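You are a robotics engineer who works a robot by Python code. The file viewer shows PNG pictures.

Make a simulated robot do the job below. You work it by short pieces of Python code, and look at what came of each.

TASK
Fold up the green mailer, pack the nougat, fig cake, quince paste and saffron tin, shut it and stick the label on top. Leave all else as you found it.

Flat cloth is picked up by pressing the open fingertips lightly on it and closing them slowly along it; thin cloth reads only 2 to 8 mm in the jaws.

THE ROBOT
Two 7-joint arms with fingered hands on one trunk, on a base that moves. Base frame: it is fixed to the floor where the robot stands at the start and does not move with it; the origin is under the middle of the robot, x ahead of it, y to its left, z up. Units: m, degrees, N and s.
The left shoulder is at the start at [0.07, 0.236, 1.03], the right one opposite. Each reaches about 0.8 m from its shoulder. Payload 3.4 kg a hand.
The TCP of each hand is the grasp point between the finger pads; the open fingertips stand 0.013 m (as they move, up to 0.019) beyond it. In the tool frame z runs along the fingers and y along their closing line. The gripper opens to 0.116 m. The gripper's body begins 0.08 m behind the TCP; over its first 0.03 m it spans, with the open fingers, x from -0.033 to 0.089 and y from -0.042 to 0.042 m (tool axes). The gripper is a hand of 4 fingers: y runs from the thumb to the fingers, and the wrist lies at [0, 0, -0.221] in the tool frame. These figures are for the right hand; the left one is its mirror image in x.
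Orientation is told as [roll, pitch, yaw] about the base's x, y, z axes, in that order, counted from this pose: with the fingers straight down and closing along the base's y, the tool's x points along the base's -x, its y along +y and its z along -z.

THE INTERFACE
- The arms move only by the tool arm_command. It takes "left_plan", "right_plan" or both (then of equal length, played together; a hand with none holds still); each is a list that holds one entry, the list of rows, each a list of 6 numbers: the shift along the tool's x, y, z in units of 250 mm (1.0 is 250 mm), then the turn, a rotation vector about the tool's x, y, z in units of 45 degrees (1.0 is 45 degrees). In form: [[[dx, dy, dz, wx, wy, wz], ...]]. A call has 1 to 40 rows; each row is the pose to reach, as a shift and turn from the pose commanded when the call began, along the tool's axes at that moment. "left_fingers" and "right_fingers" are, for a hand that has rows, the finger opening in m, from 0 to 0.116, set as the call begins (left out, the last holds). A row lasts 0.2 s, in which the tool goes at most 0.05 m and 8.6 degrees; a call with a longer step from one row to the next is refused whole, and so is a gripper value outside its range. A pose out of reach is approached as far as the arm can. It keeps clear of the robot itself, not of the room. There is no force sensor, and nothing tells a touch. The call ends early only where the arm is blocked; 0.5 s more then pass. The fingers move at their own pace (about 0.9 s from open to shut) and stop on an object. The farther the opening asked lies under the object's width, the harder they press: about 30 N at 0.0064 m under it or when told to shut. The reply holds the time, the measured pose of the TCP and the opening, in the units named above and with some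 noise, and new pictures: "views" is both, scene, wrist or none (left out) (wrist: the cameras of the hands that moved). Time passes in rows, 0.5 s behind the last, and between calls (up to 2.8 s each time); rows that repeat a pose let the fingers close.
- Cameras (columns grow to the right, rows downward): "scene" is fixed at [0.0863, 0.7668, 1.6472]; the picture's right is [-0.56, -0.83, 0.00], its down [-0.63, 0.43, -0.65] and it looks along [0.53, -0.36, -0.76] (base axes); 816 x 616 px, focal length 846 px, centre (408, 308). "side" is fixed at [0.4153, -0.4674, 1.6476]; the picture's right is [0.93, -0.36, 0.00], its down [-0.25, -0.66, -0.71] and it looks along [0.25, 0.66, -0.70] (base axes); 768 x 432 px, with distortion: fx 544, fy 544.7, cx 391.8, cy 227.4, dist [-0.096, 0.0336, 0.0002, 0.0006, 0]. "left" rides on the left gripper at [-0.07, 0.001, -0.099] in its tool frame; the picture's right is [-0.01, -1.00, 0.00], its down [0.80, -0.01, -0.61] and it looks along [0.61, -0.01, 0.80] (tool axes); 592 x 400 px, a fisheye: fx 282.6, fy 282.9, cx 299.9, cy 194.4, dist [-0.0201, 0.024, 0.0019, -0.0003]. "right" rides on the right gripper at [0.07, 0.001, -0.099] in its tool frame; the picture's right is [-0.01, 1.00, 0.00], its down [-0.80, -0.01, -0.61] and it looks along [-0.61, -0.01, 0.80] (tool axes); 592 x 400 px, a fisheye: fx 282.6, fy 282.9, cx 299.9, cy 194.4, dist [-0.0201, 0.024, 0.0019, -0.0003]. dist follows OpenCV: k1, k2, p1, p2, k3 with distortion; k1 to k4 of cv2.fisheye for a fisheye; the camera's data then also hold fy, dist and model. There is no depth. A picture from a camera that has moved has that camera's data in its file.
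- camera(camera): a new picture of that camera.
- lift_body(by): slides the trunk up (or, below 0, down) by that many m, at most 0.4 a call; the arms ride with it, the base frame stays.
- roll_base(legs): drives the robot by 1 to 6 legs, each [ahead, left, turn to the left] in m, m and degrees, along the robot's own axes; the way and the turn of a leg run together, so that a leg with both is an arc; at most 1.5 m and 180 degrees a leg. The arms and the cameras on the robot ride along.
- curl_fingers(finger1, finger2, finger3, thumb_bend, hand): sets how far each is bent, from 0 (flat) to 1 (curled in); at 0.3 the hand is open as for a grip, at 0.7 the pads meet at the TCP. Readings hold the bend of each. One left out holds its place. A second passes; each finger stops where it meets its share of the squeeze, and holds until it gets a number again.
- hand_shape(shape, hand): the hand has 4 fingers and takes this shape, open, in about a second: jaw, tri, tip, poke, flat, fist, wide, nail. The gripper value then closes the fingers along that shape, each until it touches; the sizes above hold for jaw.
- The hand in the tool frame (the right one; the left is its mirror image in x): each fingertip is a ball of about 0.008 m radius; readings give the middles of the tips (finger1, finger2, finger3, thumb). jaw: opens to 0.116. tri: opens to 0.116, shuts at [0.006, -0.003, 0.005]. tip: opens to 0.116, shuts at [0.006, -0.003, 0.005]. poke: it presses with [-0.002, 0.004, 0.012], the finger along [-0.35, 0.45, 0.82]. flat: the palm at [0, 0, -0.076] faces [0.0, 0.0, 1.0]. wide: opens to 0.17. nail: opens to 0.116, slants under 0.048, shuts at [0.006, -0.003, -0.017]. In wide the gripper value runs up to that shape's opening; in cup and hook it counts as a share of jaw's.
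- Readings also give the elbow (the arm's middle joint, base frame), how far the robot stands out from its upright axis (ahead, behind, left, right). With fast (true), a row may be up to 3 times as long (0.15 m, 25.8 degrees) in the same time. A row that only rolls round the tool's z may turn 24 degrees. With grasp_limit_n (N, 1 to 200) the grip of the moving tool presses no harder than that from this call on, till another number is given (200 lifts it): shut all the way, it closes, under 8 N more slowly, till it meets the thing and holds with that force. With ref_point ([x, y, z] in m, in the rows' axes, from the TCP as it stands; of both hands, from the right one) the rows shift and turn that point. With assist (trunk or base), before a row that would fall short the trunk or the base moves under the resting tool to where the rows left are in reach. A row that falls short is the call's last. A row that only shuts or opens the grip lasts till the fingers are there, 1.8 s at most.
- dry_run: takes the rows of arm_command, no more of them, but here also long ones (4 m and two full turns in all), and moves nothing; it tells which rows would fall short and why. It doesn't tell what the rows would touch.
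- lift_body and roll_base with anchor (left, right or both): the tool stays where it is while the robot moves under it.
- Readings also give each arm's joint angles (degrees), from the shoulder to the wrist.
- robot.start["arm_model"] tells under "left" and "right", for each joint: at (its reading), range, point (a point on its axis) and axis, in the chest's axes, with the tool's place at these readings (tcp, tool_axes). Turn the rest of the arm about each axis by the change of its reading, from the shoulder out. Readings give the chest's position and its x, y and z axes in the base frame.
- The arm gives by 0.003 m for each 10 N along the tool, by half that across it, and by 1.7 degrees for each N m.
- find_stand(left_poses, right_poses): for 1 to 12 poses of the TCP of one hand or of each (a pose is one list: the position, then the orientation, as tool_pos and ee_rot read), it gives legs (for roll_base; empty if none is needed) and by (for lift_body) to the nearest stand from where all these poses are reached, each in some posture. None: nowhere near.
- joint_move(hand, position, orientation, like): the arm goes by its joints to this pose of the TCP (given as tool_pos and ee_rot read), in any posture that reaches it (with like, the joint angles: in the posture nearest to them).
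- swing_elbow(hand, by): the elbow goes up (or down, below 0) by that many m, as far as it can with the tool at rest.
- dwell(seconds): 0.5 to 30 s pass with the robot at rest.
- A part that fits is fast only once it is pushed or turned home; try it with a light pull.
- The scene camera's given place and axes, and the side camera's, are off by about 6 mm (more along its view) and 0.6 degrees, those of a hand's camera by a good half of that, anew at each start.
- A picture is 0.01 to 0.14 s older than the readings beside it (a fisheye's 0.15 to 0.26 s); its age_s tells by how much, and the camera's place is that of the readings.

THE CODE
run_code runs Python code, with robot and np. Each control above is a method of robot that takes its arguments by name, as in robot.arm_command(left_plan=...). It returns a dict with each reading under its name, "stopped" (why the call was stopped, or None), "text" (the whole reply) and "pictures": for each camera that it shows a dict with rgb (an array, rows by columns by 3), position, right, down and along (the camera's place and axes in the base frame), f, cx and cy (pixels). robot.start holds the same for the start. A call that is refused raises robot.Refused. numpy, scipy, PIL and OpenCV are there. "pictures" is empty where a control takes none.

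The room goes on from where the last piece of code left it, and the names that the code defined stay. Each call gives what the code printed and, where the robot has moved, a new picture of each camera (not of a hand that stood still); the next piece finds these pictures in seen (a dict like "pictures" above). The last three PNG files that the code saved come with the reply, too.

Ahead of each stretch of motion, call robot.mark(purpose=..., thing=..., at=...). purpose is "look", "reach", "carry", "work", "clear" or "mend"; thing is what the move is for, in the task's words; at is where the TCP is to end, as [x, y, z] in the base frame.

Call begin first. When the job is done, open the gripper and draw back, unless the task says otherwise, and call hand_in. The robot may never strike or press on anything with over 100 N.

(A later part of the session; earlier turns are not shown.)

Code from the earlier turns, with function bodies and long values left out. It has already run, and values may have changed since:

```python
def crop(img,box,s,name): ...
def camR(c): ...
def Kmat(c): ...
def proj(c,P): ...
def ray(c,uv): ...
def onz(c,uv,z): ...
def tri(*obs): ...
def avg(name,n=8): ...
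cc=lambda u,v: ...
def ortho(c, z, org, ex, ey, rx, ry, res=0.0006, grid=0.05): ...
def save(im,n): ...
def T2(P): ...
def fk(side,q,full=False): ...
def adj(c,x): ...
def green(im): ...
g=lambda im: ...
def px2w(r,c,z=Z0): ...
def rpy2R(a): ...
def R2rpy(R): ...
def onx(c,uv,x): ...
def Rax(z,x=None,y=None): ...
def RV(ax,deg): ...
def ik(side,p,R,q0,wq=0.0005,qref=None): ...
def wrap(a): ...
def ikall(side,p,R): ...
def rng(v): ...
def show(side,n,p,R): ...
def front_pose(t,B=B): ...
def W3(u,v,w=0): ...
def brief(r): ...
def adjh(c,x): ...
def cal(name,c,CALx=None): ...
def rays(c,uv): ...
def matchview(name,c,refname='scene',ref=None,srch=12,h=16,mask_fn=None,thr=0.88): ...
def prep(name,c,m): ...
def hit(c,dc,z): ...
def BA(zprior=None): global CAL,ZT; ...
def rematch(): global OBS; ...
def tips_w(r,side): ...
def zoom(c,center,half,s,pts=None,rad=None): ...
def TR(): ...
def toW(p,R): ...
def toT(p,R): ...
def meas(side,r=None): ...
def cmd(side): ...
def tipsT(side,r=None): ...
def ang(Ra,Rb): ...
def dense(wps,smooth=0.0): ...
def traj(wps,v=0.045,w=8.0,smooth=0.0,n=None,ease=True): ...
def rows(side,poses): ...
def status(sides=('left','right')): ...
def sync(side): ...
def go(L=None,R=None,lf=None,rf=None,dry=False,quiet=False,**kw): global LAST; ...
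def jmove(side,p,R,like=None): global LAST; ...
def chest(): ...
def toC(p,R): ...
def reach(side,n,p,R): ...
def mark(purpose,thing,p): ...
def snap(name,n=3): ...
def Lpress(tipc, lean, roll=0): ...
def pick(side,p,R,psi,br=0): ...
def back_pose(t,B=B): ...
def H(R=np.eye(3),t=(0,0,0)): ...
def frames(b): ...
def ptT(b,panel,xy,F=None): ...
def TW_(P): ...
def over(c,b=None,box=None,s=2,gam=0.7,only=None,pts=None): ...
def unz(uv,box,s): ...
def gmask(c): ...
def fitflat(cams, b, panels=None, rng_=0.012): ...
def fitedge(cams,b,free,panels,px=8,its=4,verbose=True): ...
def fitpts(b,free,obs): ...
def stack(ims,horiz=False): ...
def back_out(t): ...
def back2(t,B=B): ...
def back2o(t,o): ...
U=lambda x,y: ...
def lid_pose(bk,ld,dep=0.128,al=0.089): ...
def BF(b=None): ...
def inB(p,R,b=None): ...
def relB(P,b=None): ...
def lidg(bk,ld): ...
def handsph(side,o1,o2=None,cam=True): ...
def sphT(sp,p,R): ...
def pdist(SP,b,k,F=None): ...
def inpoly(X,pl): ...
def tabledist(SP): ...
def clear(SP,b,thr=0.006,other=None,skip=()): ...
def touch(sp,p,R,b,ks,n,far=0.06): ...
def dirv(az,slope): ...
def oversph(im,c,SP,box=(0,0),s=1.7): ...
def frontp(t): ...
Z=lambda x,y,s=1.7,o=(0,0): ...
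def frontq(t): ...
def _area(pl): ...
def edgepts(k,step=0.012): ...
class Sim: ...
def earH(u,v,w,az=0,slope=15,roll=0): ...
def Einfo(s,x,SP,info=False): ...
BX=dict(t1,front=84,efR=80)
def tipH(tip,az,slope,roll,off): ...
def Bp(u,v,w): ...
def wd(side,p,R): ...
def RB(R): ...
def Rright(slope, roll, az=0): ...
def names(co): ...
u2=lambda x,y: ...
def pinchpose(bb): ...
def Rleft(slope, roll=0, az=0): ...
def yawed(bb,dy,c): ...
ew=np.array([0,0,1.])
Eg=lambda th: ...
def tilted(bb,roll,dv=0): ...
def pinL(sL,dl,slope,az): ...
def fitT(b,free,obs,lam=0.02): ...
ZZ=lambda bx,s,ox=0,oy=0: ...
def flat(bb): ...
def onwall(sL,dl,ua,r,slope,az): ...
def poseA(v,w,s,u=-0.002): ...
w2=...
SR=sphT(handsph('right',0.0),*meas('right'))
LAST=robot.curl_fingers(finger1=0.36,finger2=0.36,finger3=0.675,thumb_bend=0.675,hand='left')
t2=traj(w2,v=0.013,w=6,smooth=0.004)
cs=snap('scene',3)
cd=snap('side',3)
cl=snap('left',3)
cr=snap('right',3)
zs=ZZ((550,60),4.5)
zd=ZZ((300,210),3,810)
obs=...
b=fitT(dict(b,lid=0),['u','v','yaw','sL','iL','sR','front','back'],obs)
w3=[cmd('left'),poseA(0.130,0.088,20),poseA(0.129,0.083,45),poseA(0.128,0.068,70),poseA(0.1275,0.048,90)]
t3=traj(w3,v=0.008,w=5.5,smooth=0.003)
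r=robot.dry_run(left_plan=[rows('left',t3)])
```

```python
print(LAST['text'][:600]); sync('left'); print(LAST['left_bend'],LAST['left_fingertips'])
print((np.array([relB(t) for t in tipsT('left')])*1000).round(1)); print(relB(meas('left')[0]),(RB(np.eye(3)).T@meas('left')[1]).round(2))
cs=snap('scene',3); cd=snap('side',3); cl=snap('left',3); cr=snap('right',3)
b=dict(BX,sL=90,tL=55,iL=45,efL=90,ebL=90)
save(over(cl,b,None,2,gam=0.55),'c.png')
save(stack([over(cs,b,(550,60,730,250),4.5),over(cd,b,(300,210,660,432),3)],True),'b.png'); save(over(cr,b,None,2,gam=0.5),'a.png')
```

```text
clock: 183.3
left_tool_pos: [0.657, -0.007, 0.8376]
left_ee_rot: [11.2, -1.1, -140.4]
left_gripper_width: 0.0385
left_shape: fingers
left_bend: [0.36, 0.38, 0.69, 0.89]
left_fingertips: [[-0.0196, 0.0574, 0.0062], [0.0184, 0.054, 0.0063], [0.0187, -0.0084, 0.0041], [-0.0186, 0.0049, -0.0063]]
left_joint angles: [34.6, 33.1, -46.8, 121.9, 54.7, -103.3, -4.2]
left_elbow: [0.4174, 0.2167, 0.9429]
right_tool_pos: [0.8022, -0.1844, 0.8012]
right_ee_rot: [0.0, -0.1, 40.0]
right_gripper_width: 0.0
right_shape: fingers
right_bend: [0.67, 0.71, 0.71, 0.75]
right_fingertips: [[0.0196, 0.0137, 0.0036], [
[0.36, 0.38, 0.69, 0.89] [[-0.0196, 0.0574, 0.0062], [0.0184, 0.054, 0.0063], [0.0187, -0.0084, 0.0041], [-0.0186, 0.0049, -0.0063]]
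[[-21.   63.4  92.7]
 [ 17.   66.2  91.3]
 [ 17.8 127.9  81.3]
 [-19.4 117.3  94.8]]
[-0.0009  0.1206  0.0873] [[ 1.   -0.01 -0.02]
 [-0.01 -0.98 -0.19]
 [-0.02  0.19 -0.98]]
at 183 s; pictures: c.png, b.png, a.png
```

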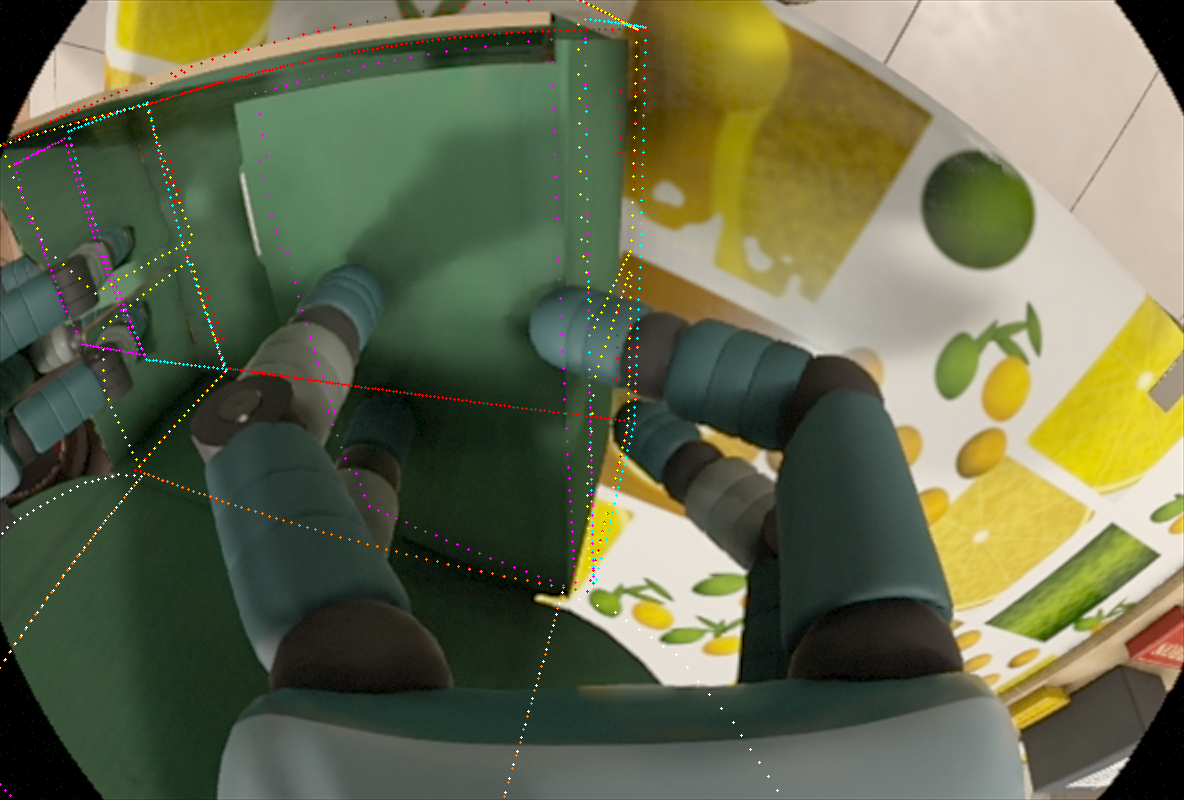

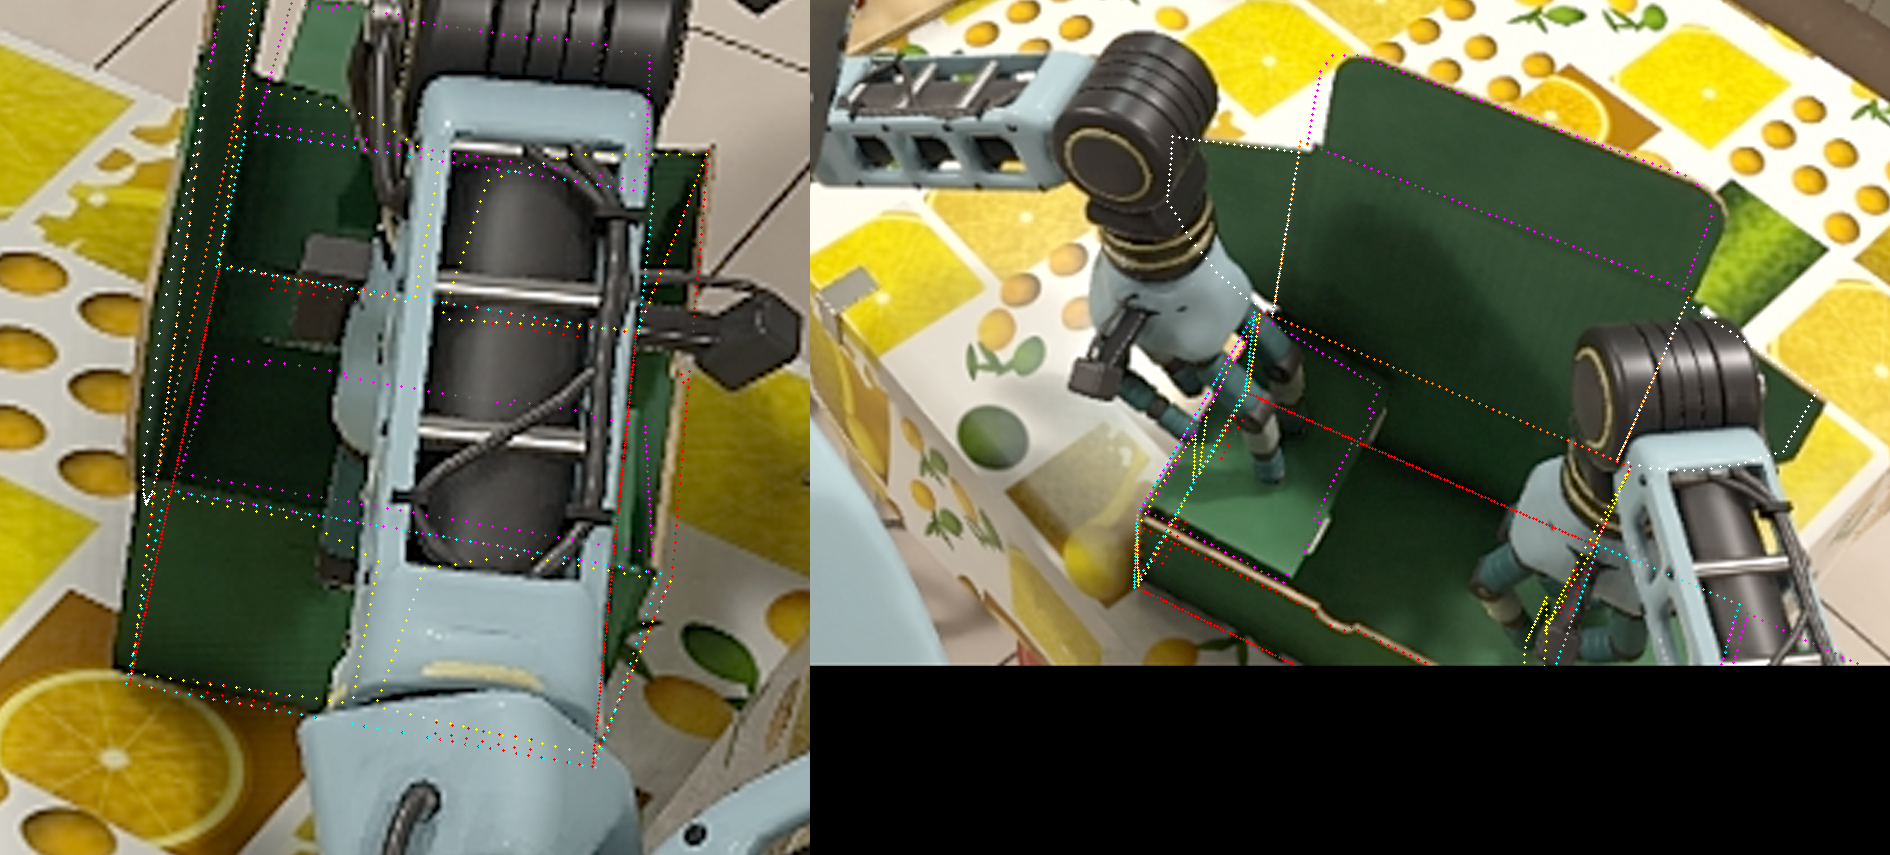

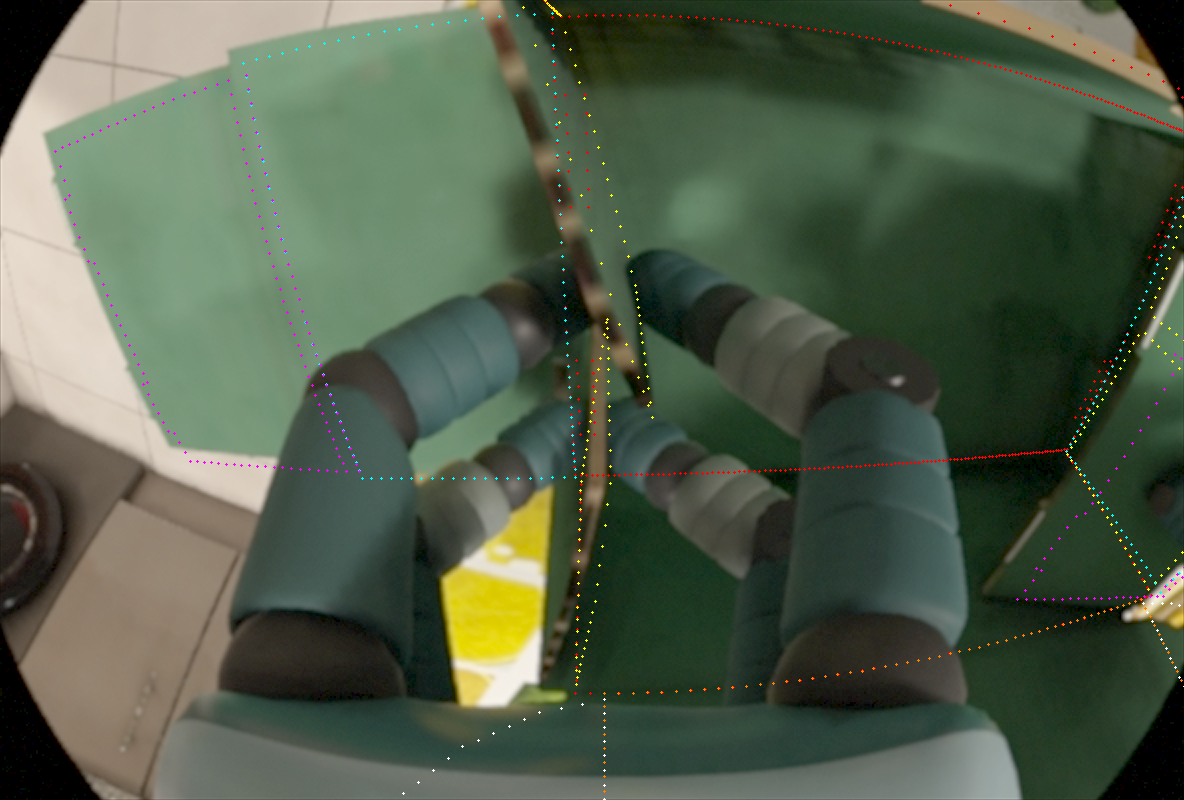

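```python
obs=[(cl,'front',(-0.083,0.115),u2(551,19)),(cl,'iL',(-0.0705,0.0815),u2(236,103)),(cl,'sL',(0.0775,0.085),u2(574,594)),(cl,'sL',(-0.0775,0,-0.001),u2(630,38)),(cl,'iL',(-0.074,0),u2(556,62)),
(cr,'sR',(-0.0775,-0.085),u2(229,51)),(cr,'iR',(-0.0705,-0.0815),u2(45,133)),(cr,'iR',(0.0705,-0.0815),u2(174,444)),(cr,'iL',(0.0705,0.0815),u2(985,594)),
(cs,'sL',(0.0775,0,-0.001),zs(114,668)),(cs,'front',(-0.083,-0.115),zs(712,147)),(cd,'wR',(0.116,-0.075),zd(1825,403)),(cd,'front',(-0.083,0.115),zd(1143,517)),(cd,'iL',(-0.0705,0.0815),zd(1292,573))]
b=fitT(b,['u','v','yaw','sL','tL','iL','sR','front','back'],obs)
print((np.array([(np.linalg.inv(frames(b)['base'])@np.r_[t,1])[:3] for t in tipsT('left')])*1000).round(1))
print((np.array([(np.linalg.inv(frames(b)['base'])@np.r_[t,1])[:3] for t in tipsT('right')])*1000).round(1))
save(over(cl,b,None,2,gam=0.55),'c.png')
```

```text
{'u': -0.0648, 'v': -0.1589, 'yaw': 20.8, 'sL': 88.5, 'tL': 134.4, 'iL': -38.5, 'sR': 0.7, 'front': 86.2, 'back': 87.2} res [-0.1  0.2  6.   0.1 -0.1 -0.4  1.8  0.9 -1.1 -0.3  0.7 -0.2  0.7  0.2 -0.8  0.8  7.6  6.   0.6 -0.6  0.9 -0.7  2.5  0.3  1.4  1.8 -1.   2.6]
[[-24.1  69.3  91.7]
 [ 13.9  73.2  90.3]
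 [ 13.  134.9  80.3]
 [-23.9 123.2  93.8]]
[[ -22.9  -88.9   46.3]
 [  15.8  -96.    49.1]
 [  16.3 -109.7   48. ]
 [ -22.8 -104.9   47.9]]
at 183 s; pictures: c.png
```

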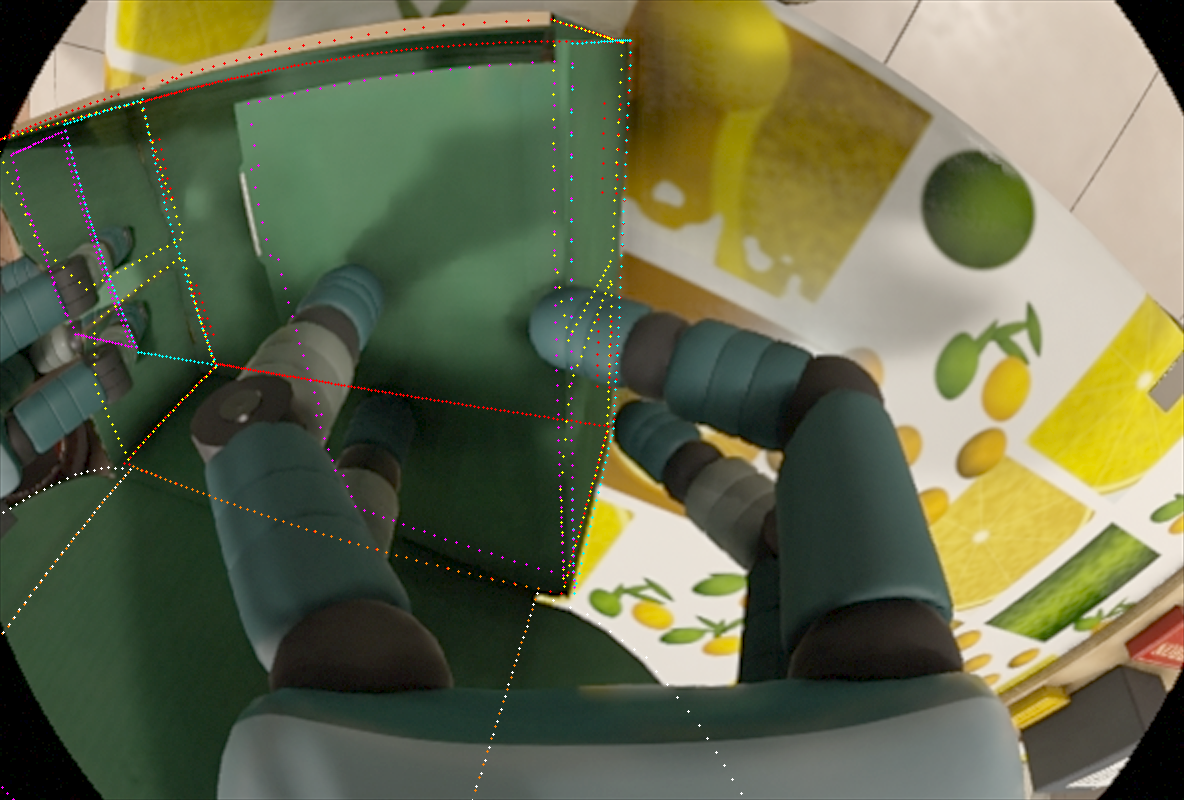

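```python
BX.update({k:b[k] for k in('u','v','yaw','sR','front','back')}); BX.update(sL=89,tL=55,iL=42,efR=112,ebR=101); ev=RB(np.eye(3))[:,1]; eu=RB(np.eye(3))[:,0]
pl0,Rl0=cmd('left'); pu=pl0+0.009*ew-0.002*ev+0.003*eu
mark('mend','green mailer (left inner wall)',pu)
go(L=traj([(pl0,Rl0),(pu,Rleft(78,0))],n=2,ease=False),quiet=True)
LAST=robot.curl_fingers(finger3=0.66,thumb_bend=0.66,hand='left'); status(); print(LAST['left_bend'],LAST['left_fingertips'])
print((np.array([relB(t) for t in tipsT('left')])*1000).round(1))
cl=snap('left',2); save(over(cl,BX,None,2,gam=0.55,only=['sL','iL','front']),'c.png')
```

```text
L at [-0.1092 -0.0407  0.0933] err mm [ 2.3  2.1 -3. ] deg [ 1.3 -0.7  0.4] w 0.0723 q [37, 34, -49, 122, 54, -103, -3]
R at [-0.0297 -0.2553  0.0505] err mm [ 0.8 -1.  -0. ] deg [-0.1 -0.1 -0. ] w 0.0 q [57, 33, -67, 96, 63, -95, -57]
[0.36, 0.37, 0.71, 0.58] [[-0.0187, 0.0567, 0.0049], [0.0194, 0.0551, 0.0067], [0.0191, -0.0063, 0.0022], [-0.017, -0.0302, 0.0073]]
[[-18.   69.6  98.9]
 [ 20.1  71.1  97.6]
 [ 19.5 132.2  90.3]
 [-16.6 154.4  80. ]]
at 186 s; pictures: scene, left, side, c.png
```

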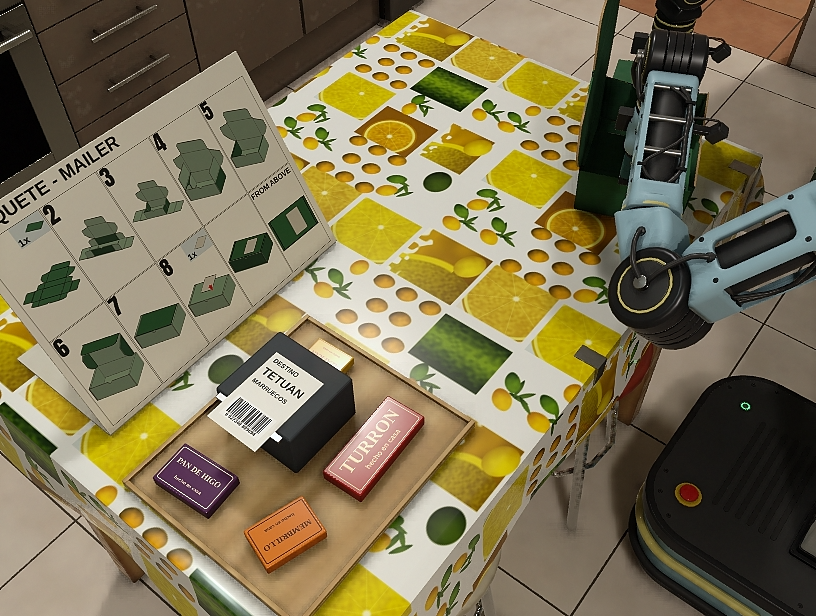

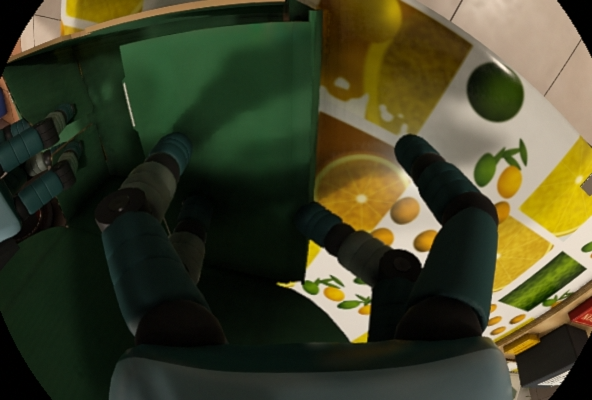

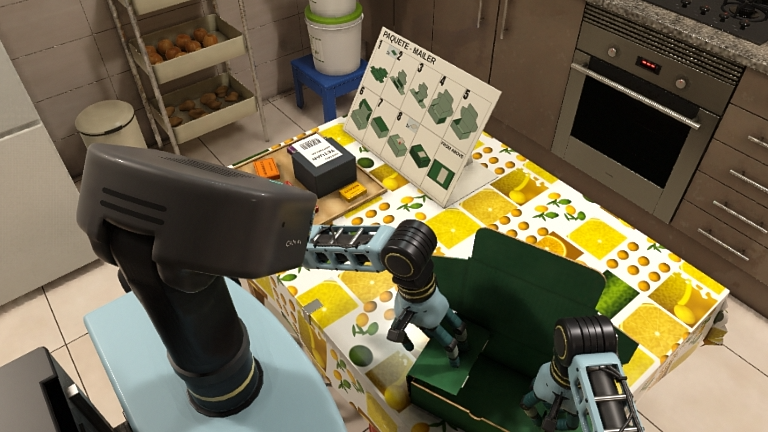

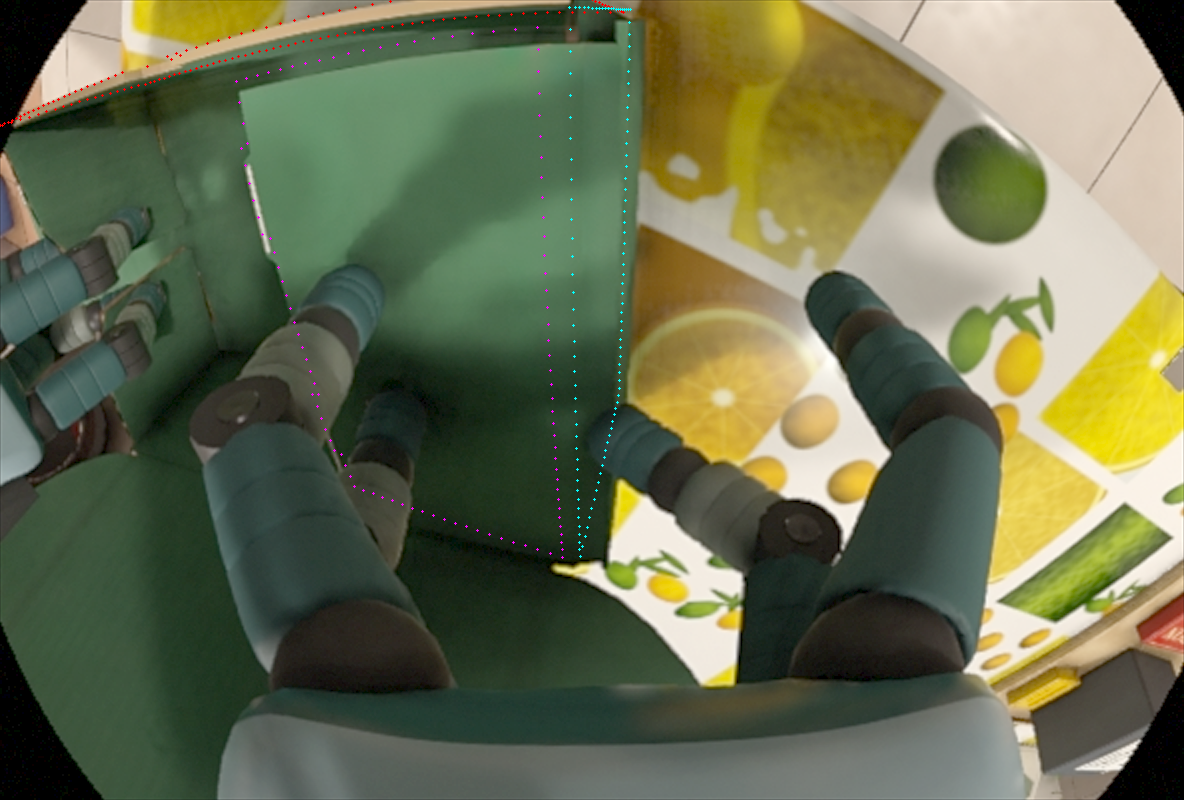

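```python
AO=np.array([0.019,-0.033,0.005]); spB=handsph('left',0.05)
w4=[cmd('left'),poseA(0.150,0.088,76,0.0),poseA(0.146,0.070,74,0.0),poseA(0.131,0.062,78,0.0),poseA(0.1275,0.048,90,0.0)]
print([(relB(p)*1000).round() for p,R in w4])
S=Sim(dict(BX,sL=82,tL=60,iL=42),['sL','tL','iL'],rest=dict(sL=48,tL=30,iL=20),mx=dict(sL=90,tL=60,iL=42),lim=dict(sL=90.5,tL=110),floor=['iL'],pairs=[('ebL','iL'),('efL','iL')])
S.run(spB,w4[1:],every=4,ds=0.003,other=SR)
```

```text
[array([ -2., 125.,  96.]), array([  0., 119., 101.]), array([ -0., 116.,  84.]), array([  0., 100.,  74.]), array([-0., 95., 53.])]
0 [  0 119  98] {'sL': 76, 'tL': 62, 'iL': 36} {'iL': (0, 3.0, [19, 49]), 'gap_iL': 93.0} 
4 [  0 116  87] {'sL': 75, 'tL': 71, 'iL': 39} {'iL': (16, 4.9, [-19, 51]), 'gap_iL': 79.0} 
8 [  0 109  79] {'sL': 79, 'tL': 77, 'iL': 38} {'sL': (48, 0.5, [-19, 68]), 'iL': (0, 3.3, [19, 52]), 'ebL/iL': 0.5, 'efL/iL': 1.2, 'gap_iL': 68.0} 
12 [  0 100  73] {'sL': 85, 'tL': 81, 'iL': 37} {'sL': (32, 1.9, [19, 61]), 'iL': (16, 2.8, [-19, 53]), 'gap_iL': 58.0} 
16 [ 0 97 63] {'sL': 86, 'tL': 90, 'iL': 37} {'sL': (32, 2.6, [19, 54]), 'iL': (0, 2.5, [19, 58]), 'gap_iL': 45.0} 
20 [ 0 95 53] {'sL': 88, 'tL': 98, 'iL': 37} {'sL': (32, 3.1, [19, 47]), 'iL': (0, 2.3, [19, 64]), 'gap_iL': 36.0} {'efL': (2.4, 48), 'ebL': (2.5, 32)}
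at 186 s; pictures: none, as the robot has not moved
```

```python
mark('work','green mailer (left inner wall)',w4[-1][0])
go(L=traj(w4[:2],n=3,ease=False)+traj(w4[1:3],n=3,ease=False),lf=0.05); print(LAST['left_bend'],LAST['left_fingertips'])
print((np.array([relB(t) for t in tipsT('left')])*1000).round(1))
cl=snap('left',2); save(over(cl,dict(BX,sL=78,tL=71,iL=39),None,2,gam=0.55,only=['sL','iL','front']),'c.png')
```

```text
L at [-0.1039 -0.0492  0.0776] err mm [ 1.9  1.5 -6.3] deg [ 1.1 -0.2  0.4] w 0.0459 q [34, 35, -48, 122, 53, -97, -6]
R at [-0.0293 -0.255   0.0503] err mm [ 1.2 -0.7 -0.2] deg [-0.1 -0.   0.1] w 0.0 q [57, 33, -67, 96, 63, -95, -57]
[0.4, 0.42, 0.67, 0.59] [[-0.0192, 0.0517, 0.0041], [0.0194, 0.0489, 0.0044], [0.0195, -0.0123, 0.0039], [-0.0176, -0.0268, 0.006]]
[[-16.6  65.3  86.9]
 [ 22.   68.2  86.3]
 [ 21.8 127.4  70.8]
 [-15.3 140.6  64.6]]
at 188 s; pictures: scene, left, side, c.png
```

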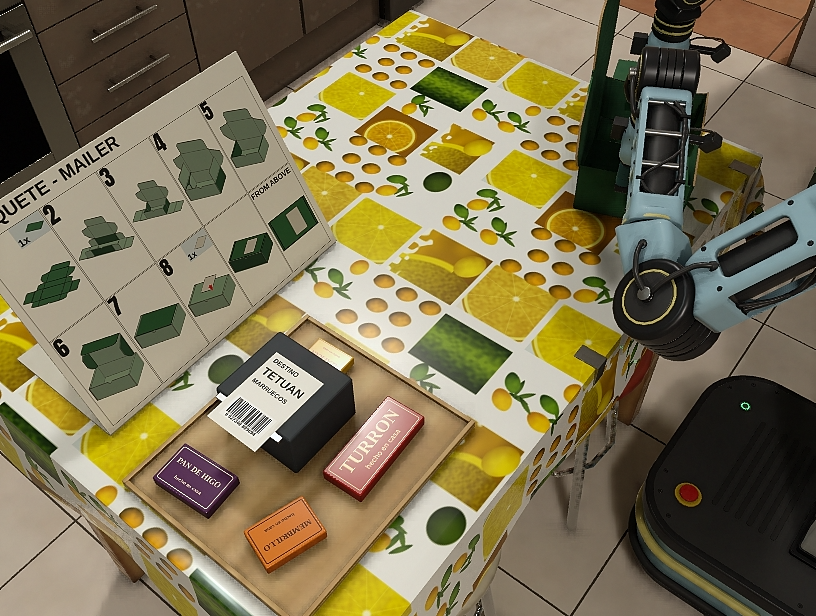

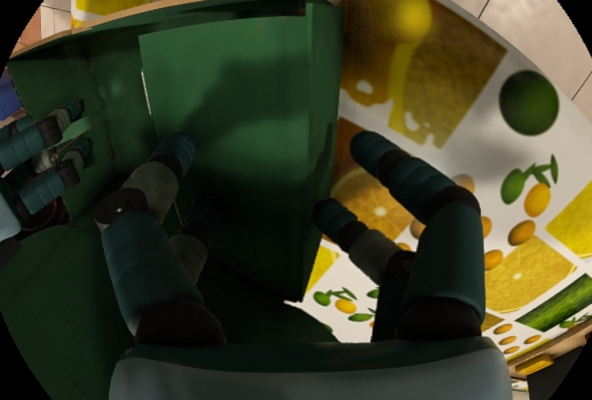

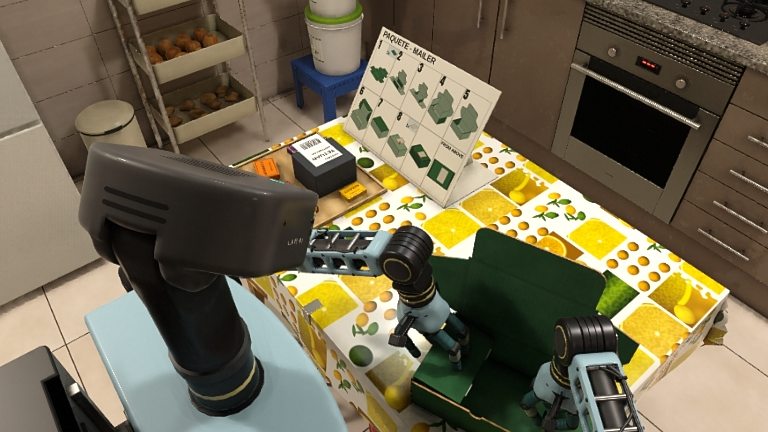

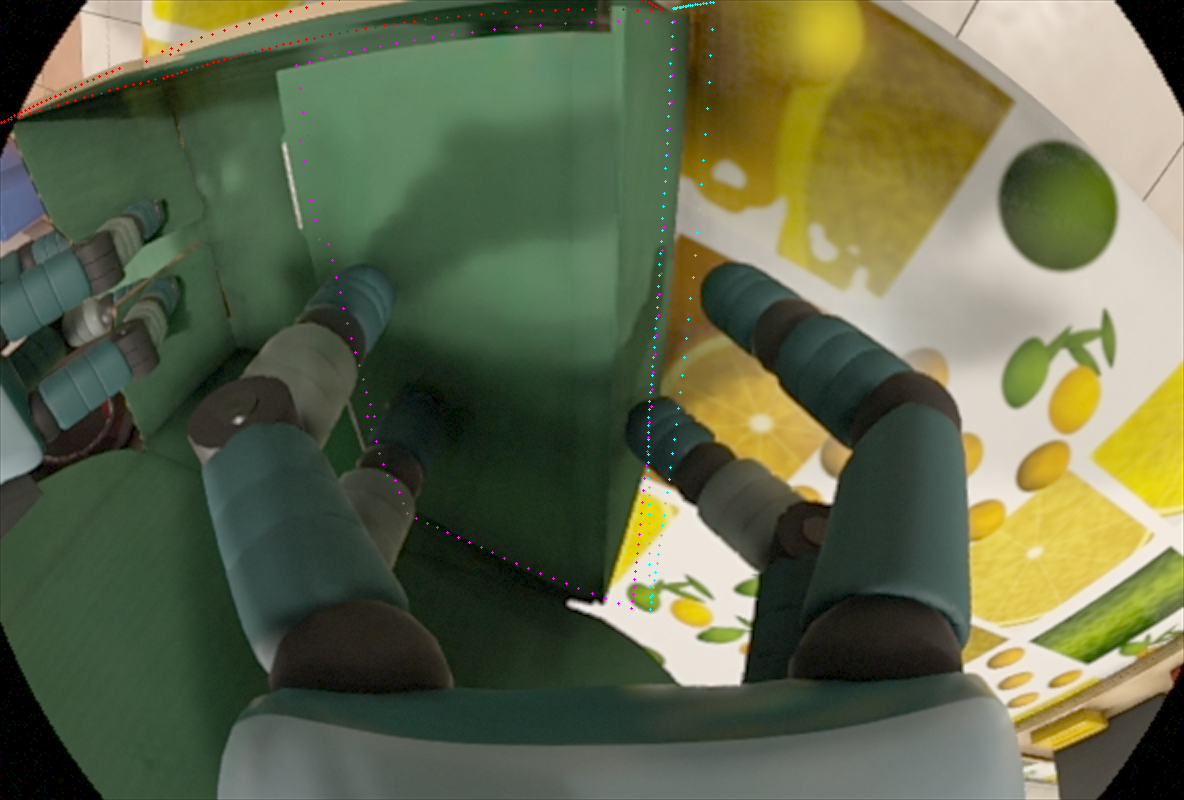

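```python
sync('left'); AO=np.array([0.0195,-0.0123,0.004])
w5=[cmd('left'),poseA(0.128,0.056,82,0.0),poseA(0.1275,0.038,90,0.0)]
print([(relB(p)*1000).round() for p,R in w5])
go(L=traj(w5,v=0.006,w=4)); print(LAST['left_bend'],LAST['left_fingertips'])
print((np.array([relB(t) for t in tipsT('left')])*1000).round(1))
cs=snap('scene',3); cd=snap('side',3); cl=snap('left',3); cr=snap('right',3)
b=dict(BX,sL=89,tL=85,iL=57,efL=90,ebL=90)
save(over(cl,b,None,2,gam=0.5,only=['sL','iL','front','base']),'c.png')
save(stack([over(cs,b,(550,60,730,250),4.5),over(cd,b,(300,210,660,432),3)],True),'b.png'); save(over(cr,b,None,2,gam=0.45),'a.png')
```

```text
[array([  2., 116.,  78.]), array([ -1., 116.,  62.]), array([ -0., 115.,  42.])]
L at [-0.1074 -0.0499  0.0423] err mm [-1.3  1.5  0.3] deg [-0.1  0.2 -0.1] w 0.0349 q [43, 27, -60, 110, 52, -105, -2]
R at [-0.0294 -0.2547  0.0503] err mm [ 1.  -0.5 -0.2] deg [-0.1 -0.  -0. ] w 0.0 q [57, 33, -67, 96, 63, -95, -57]
[0.51, 0.54, 0.7, 0.59] [[-0.0185, 0.0358, 0.0049], [0.0185, 0.0309, 0.0036], [0.0181, -0.0101, 0.002], [-0.0176, -0.0268, 0.006]]
[[-19.7  81.2  37.5]
 [ 17.3  86.1  38.6]
 [ 17.  127.1  40.2]
 [-18.7 143.8  36.4]]
at 190 s; pictures: scene, left, side, c.png, b.png, a.png
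```

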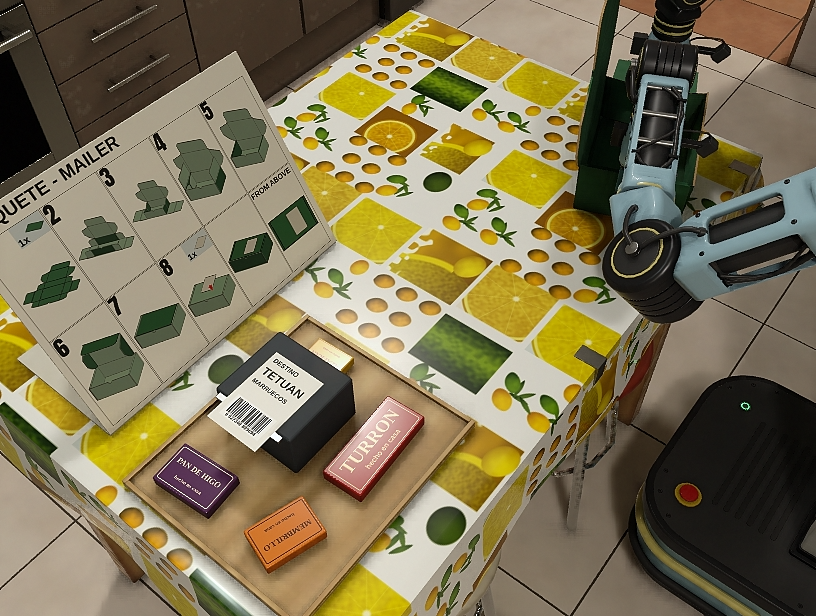

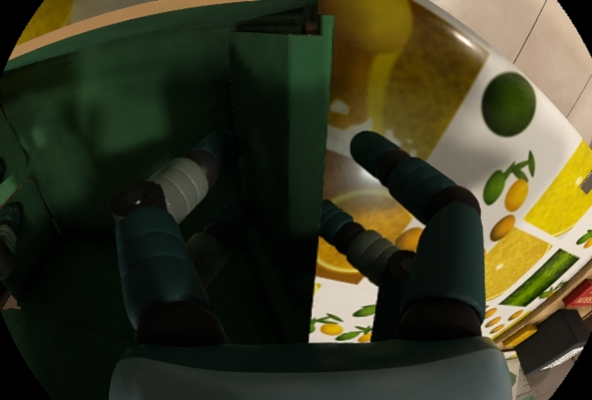

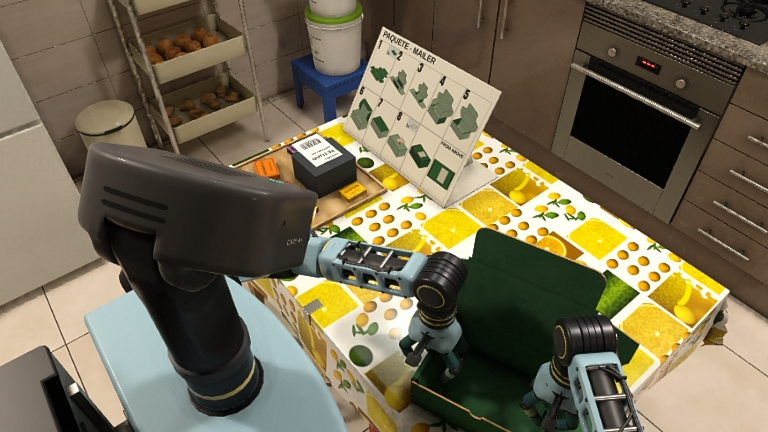

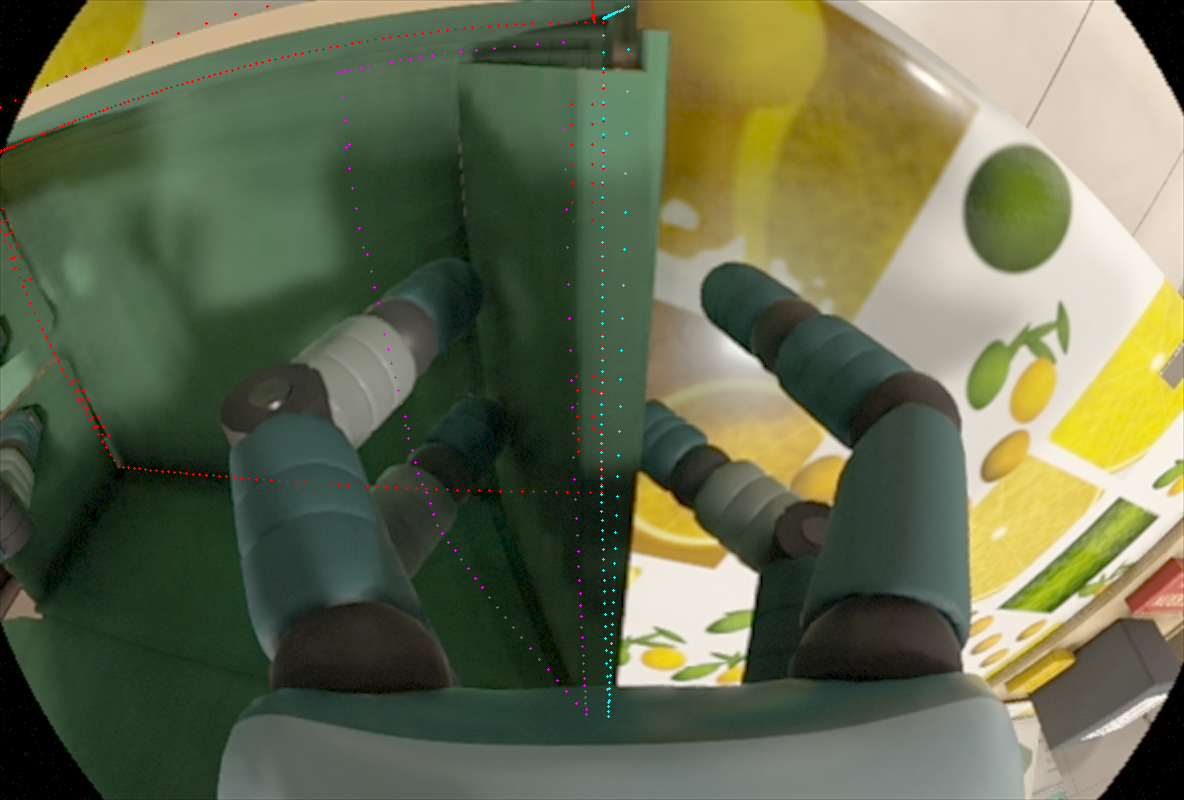

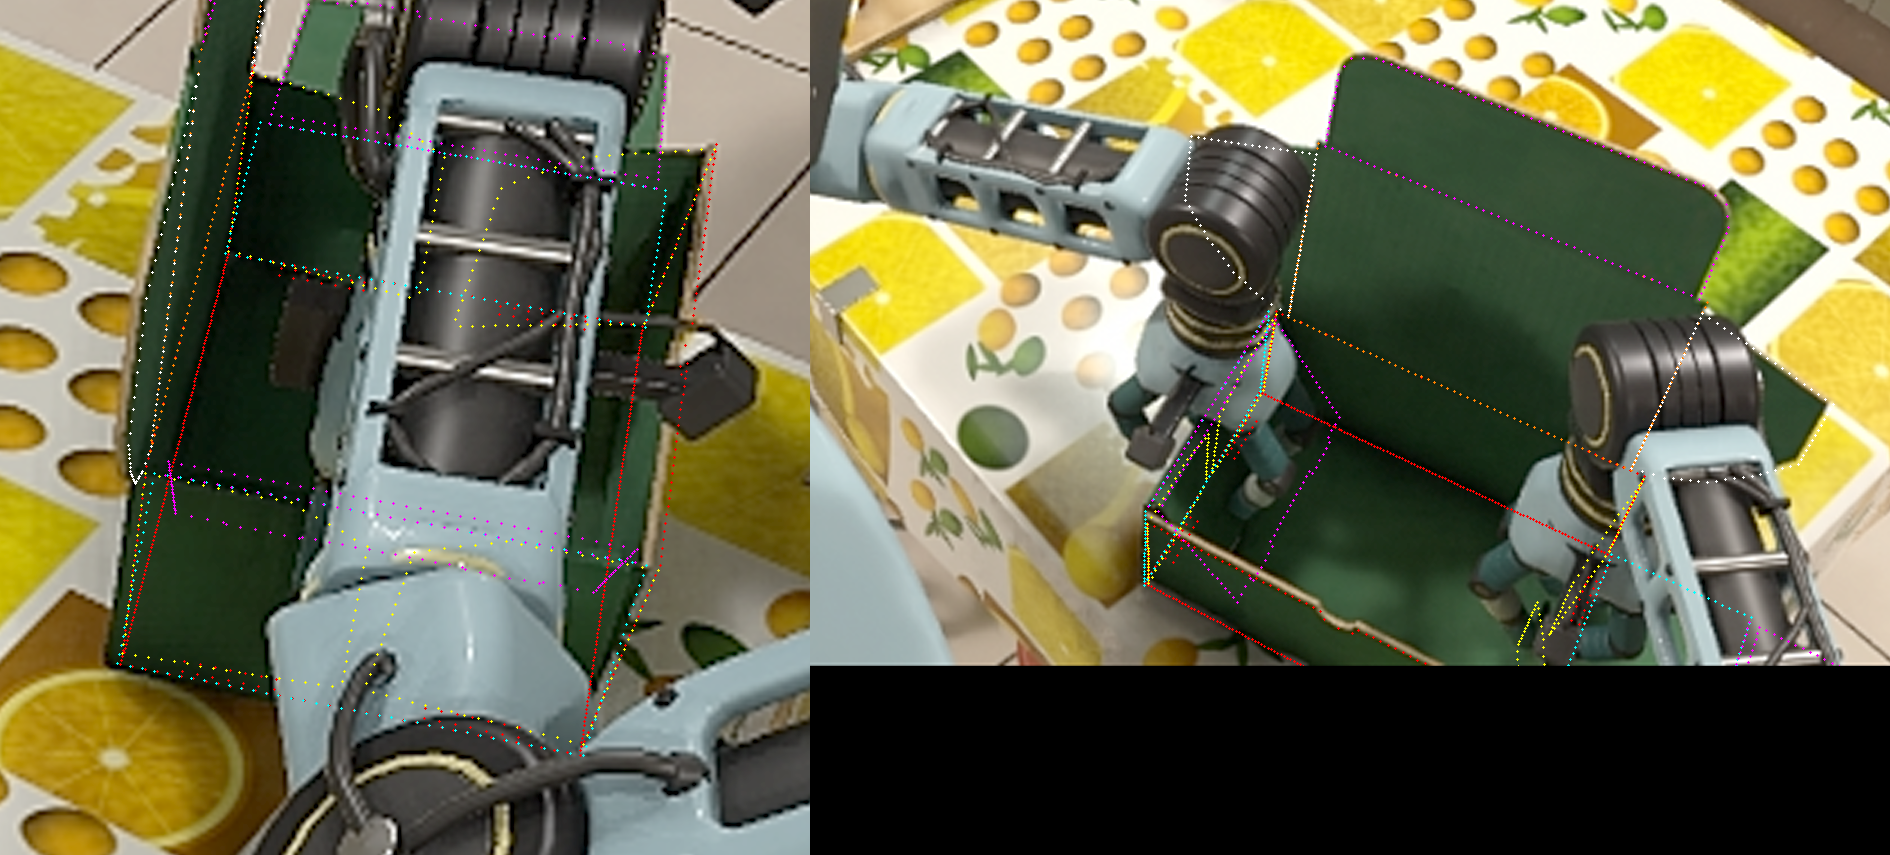

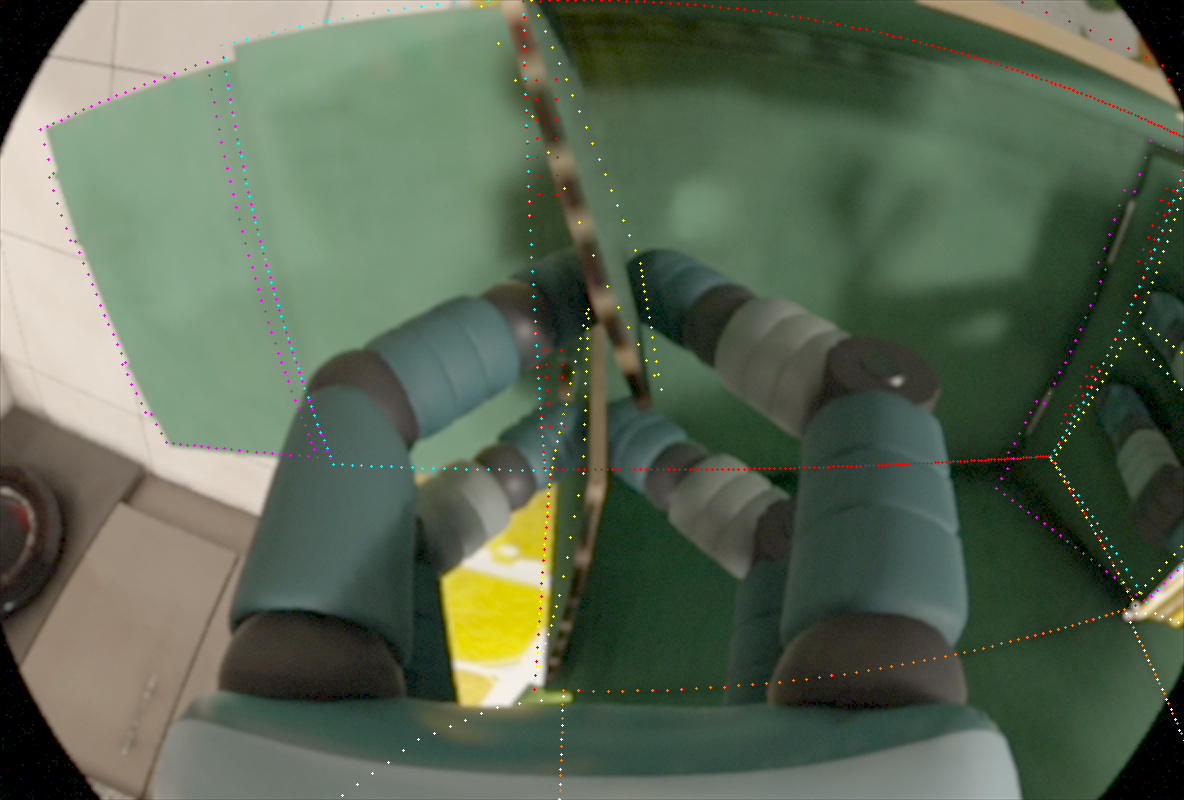

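```python
mark('work','green mailer (left inner wall)',cmd('left')[0])
go(L=[cmd('left')],lf=0.0); print(LAST['left_bend'],LAST['left_fingertips']); print([l for l in LAST['text'].split('\n') if 'click' in l.lower() or 'hear' in l.lower() or 'sound' in l.lower()])
print((np.array([relB(t) for t in tipsT('left')])*1000).round(1))
cs=snap('scene',3); cd=snap('side',3); cl=snap('left',4); cr=snap('right',4)
b=dict(BX,sL=90,tL=90,iL=90,efL=90,ebL=90)
save(over(cl,None,(150,0,450,300),4,gam=0.45),'c.png')
save(stack([over(cr,None,(472,50,592,320),4,gam=0.4),over(cr,b,(472,50,592,320),4,gam=0.4),over(cd,None,(400,290,490,430),7,gam=0.45)],True),'a.png')
```

```text
L at [-0.1078 -0.0485  0.0408] err mm [-1.6  2.8 -1.2] deg [-0.1  0.4 -0.1] w 0.013 q [42, 27, -61, 110, 52, -105, -3]
R at [-0.0293 -0.2553  0.0495] err mm [ 1.2 -1.  -1. ] deg [-0.1  0.1 -0. ] w 0.0 q [57, 34, -67, 96, 63, -95, -57]
[0.65, 0.65, 0.74, 0.78] [[-0.0193, 0.0154, 0.0009], [0.0191, 0.0167, 0.0009], [0.0197, -0.0016, 0.0018], [-0.0177, -0.0036, 0.0015]]
[]
[[-20.4 103.1  40. ]
 [ 18.  101.7  39.8]
 [ 18.7 120.   38.9]
 [-18.7 122.1  39.4]]
at 192 s; pictures: scene, left, side, c.png, a.png
```

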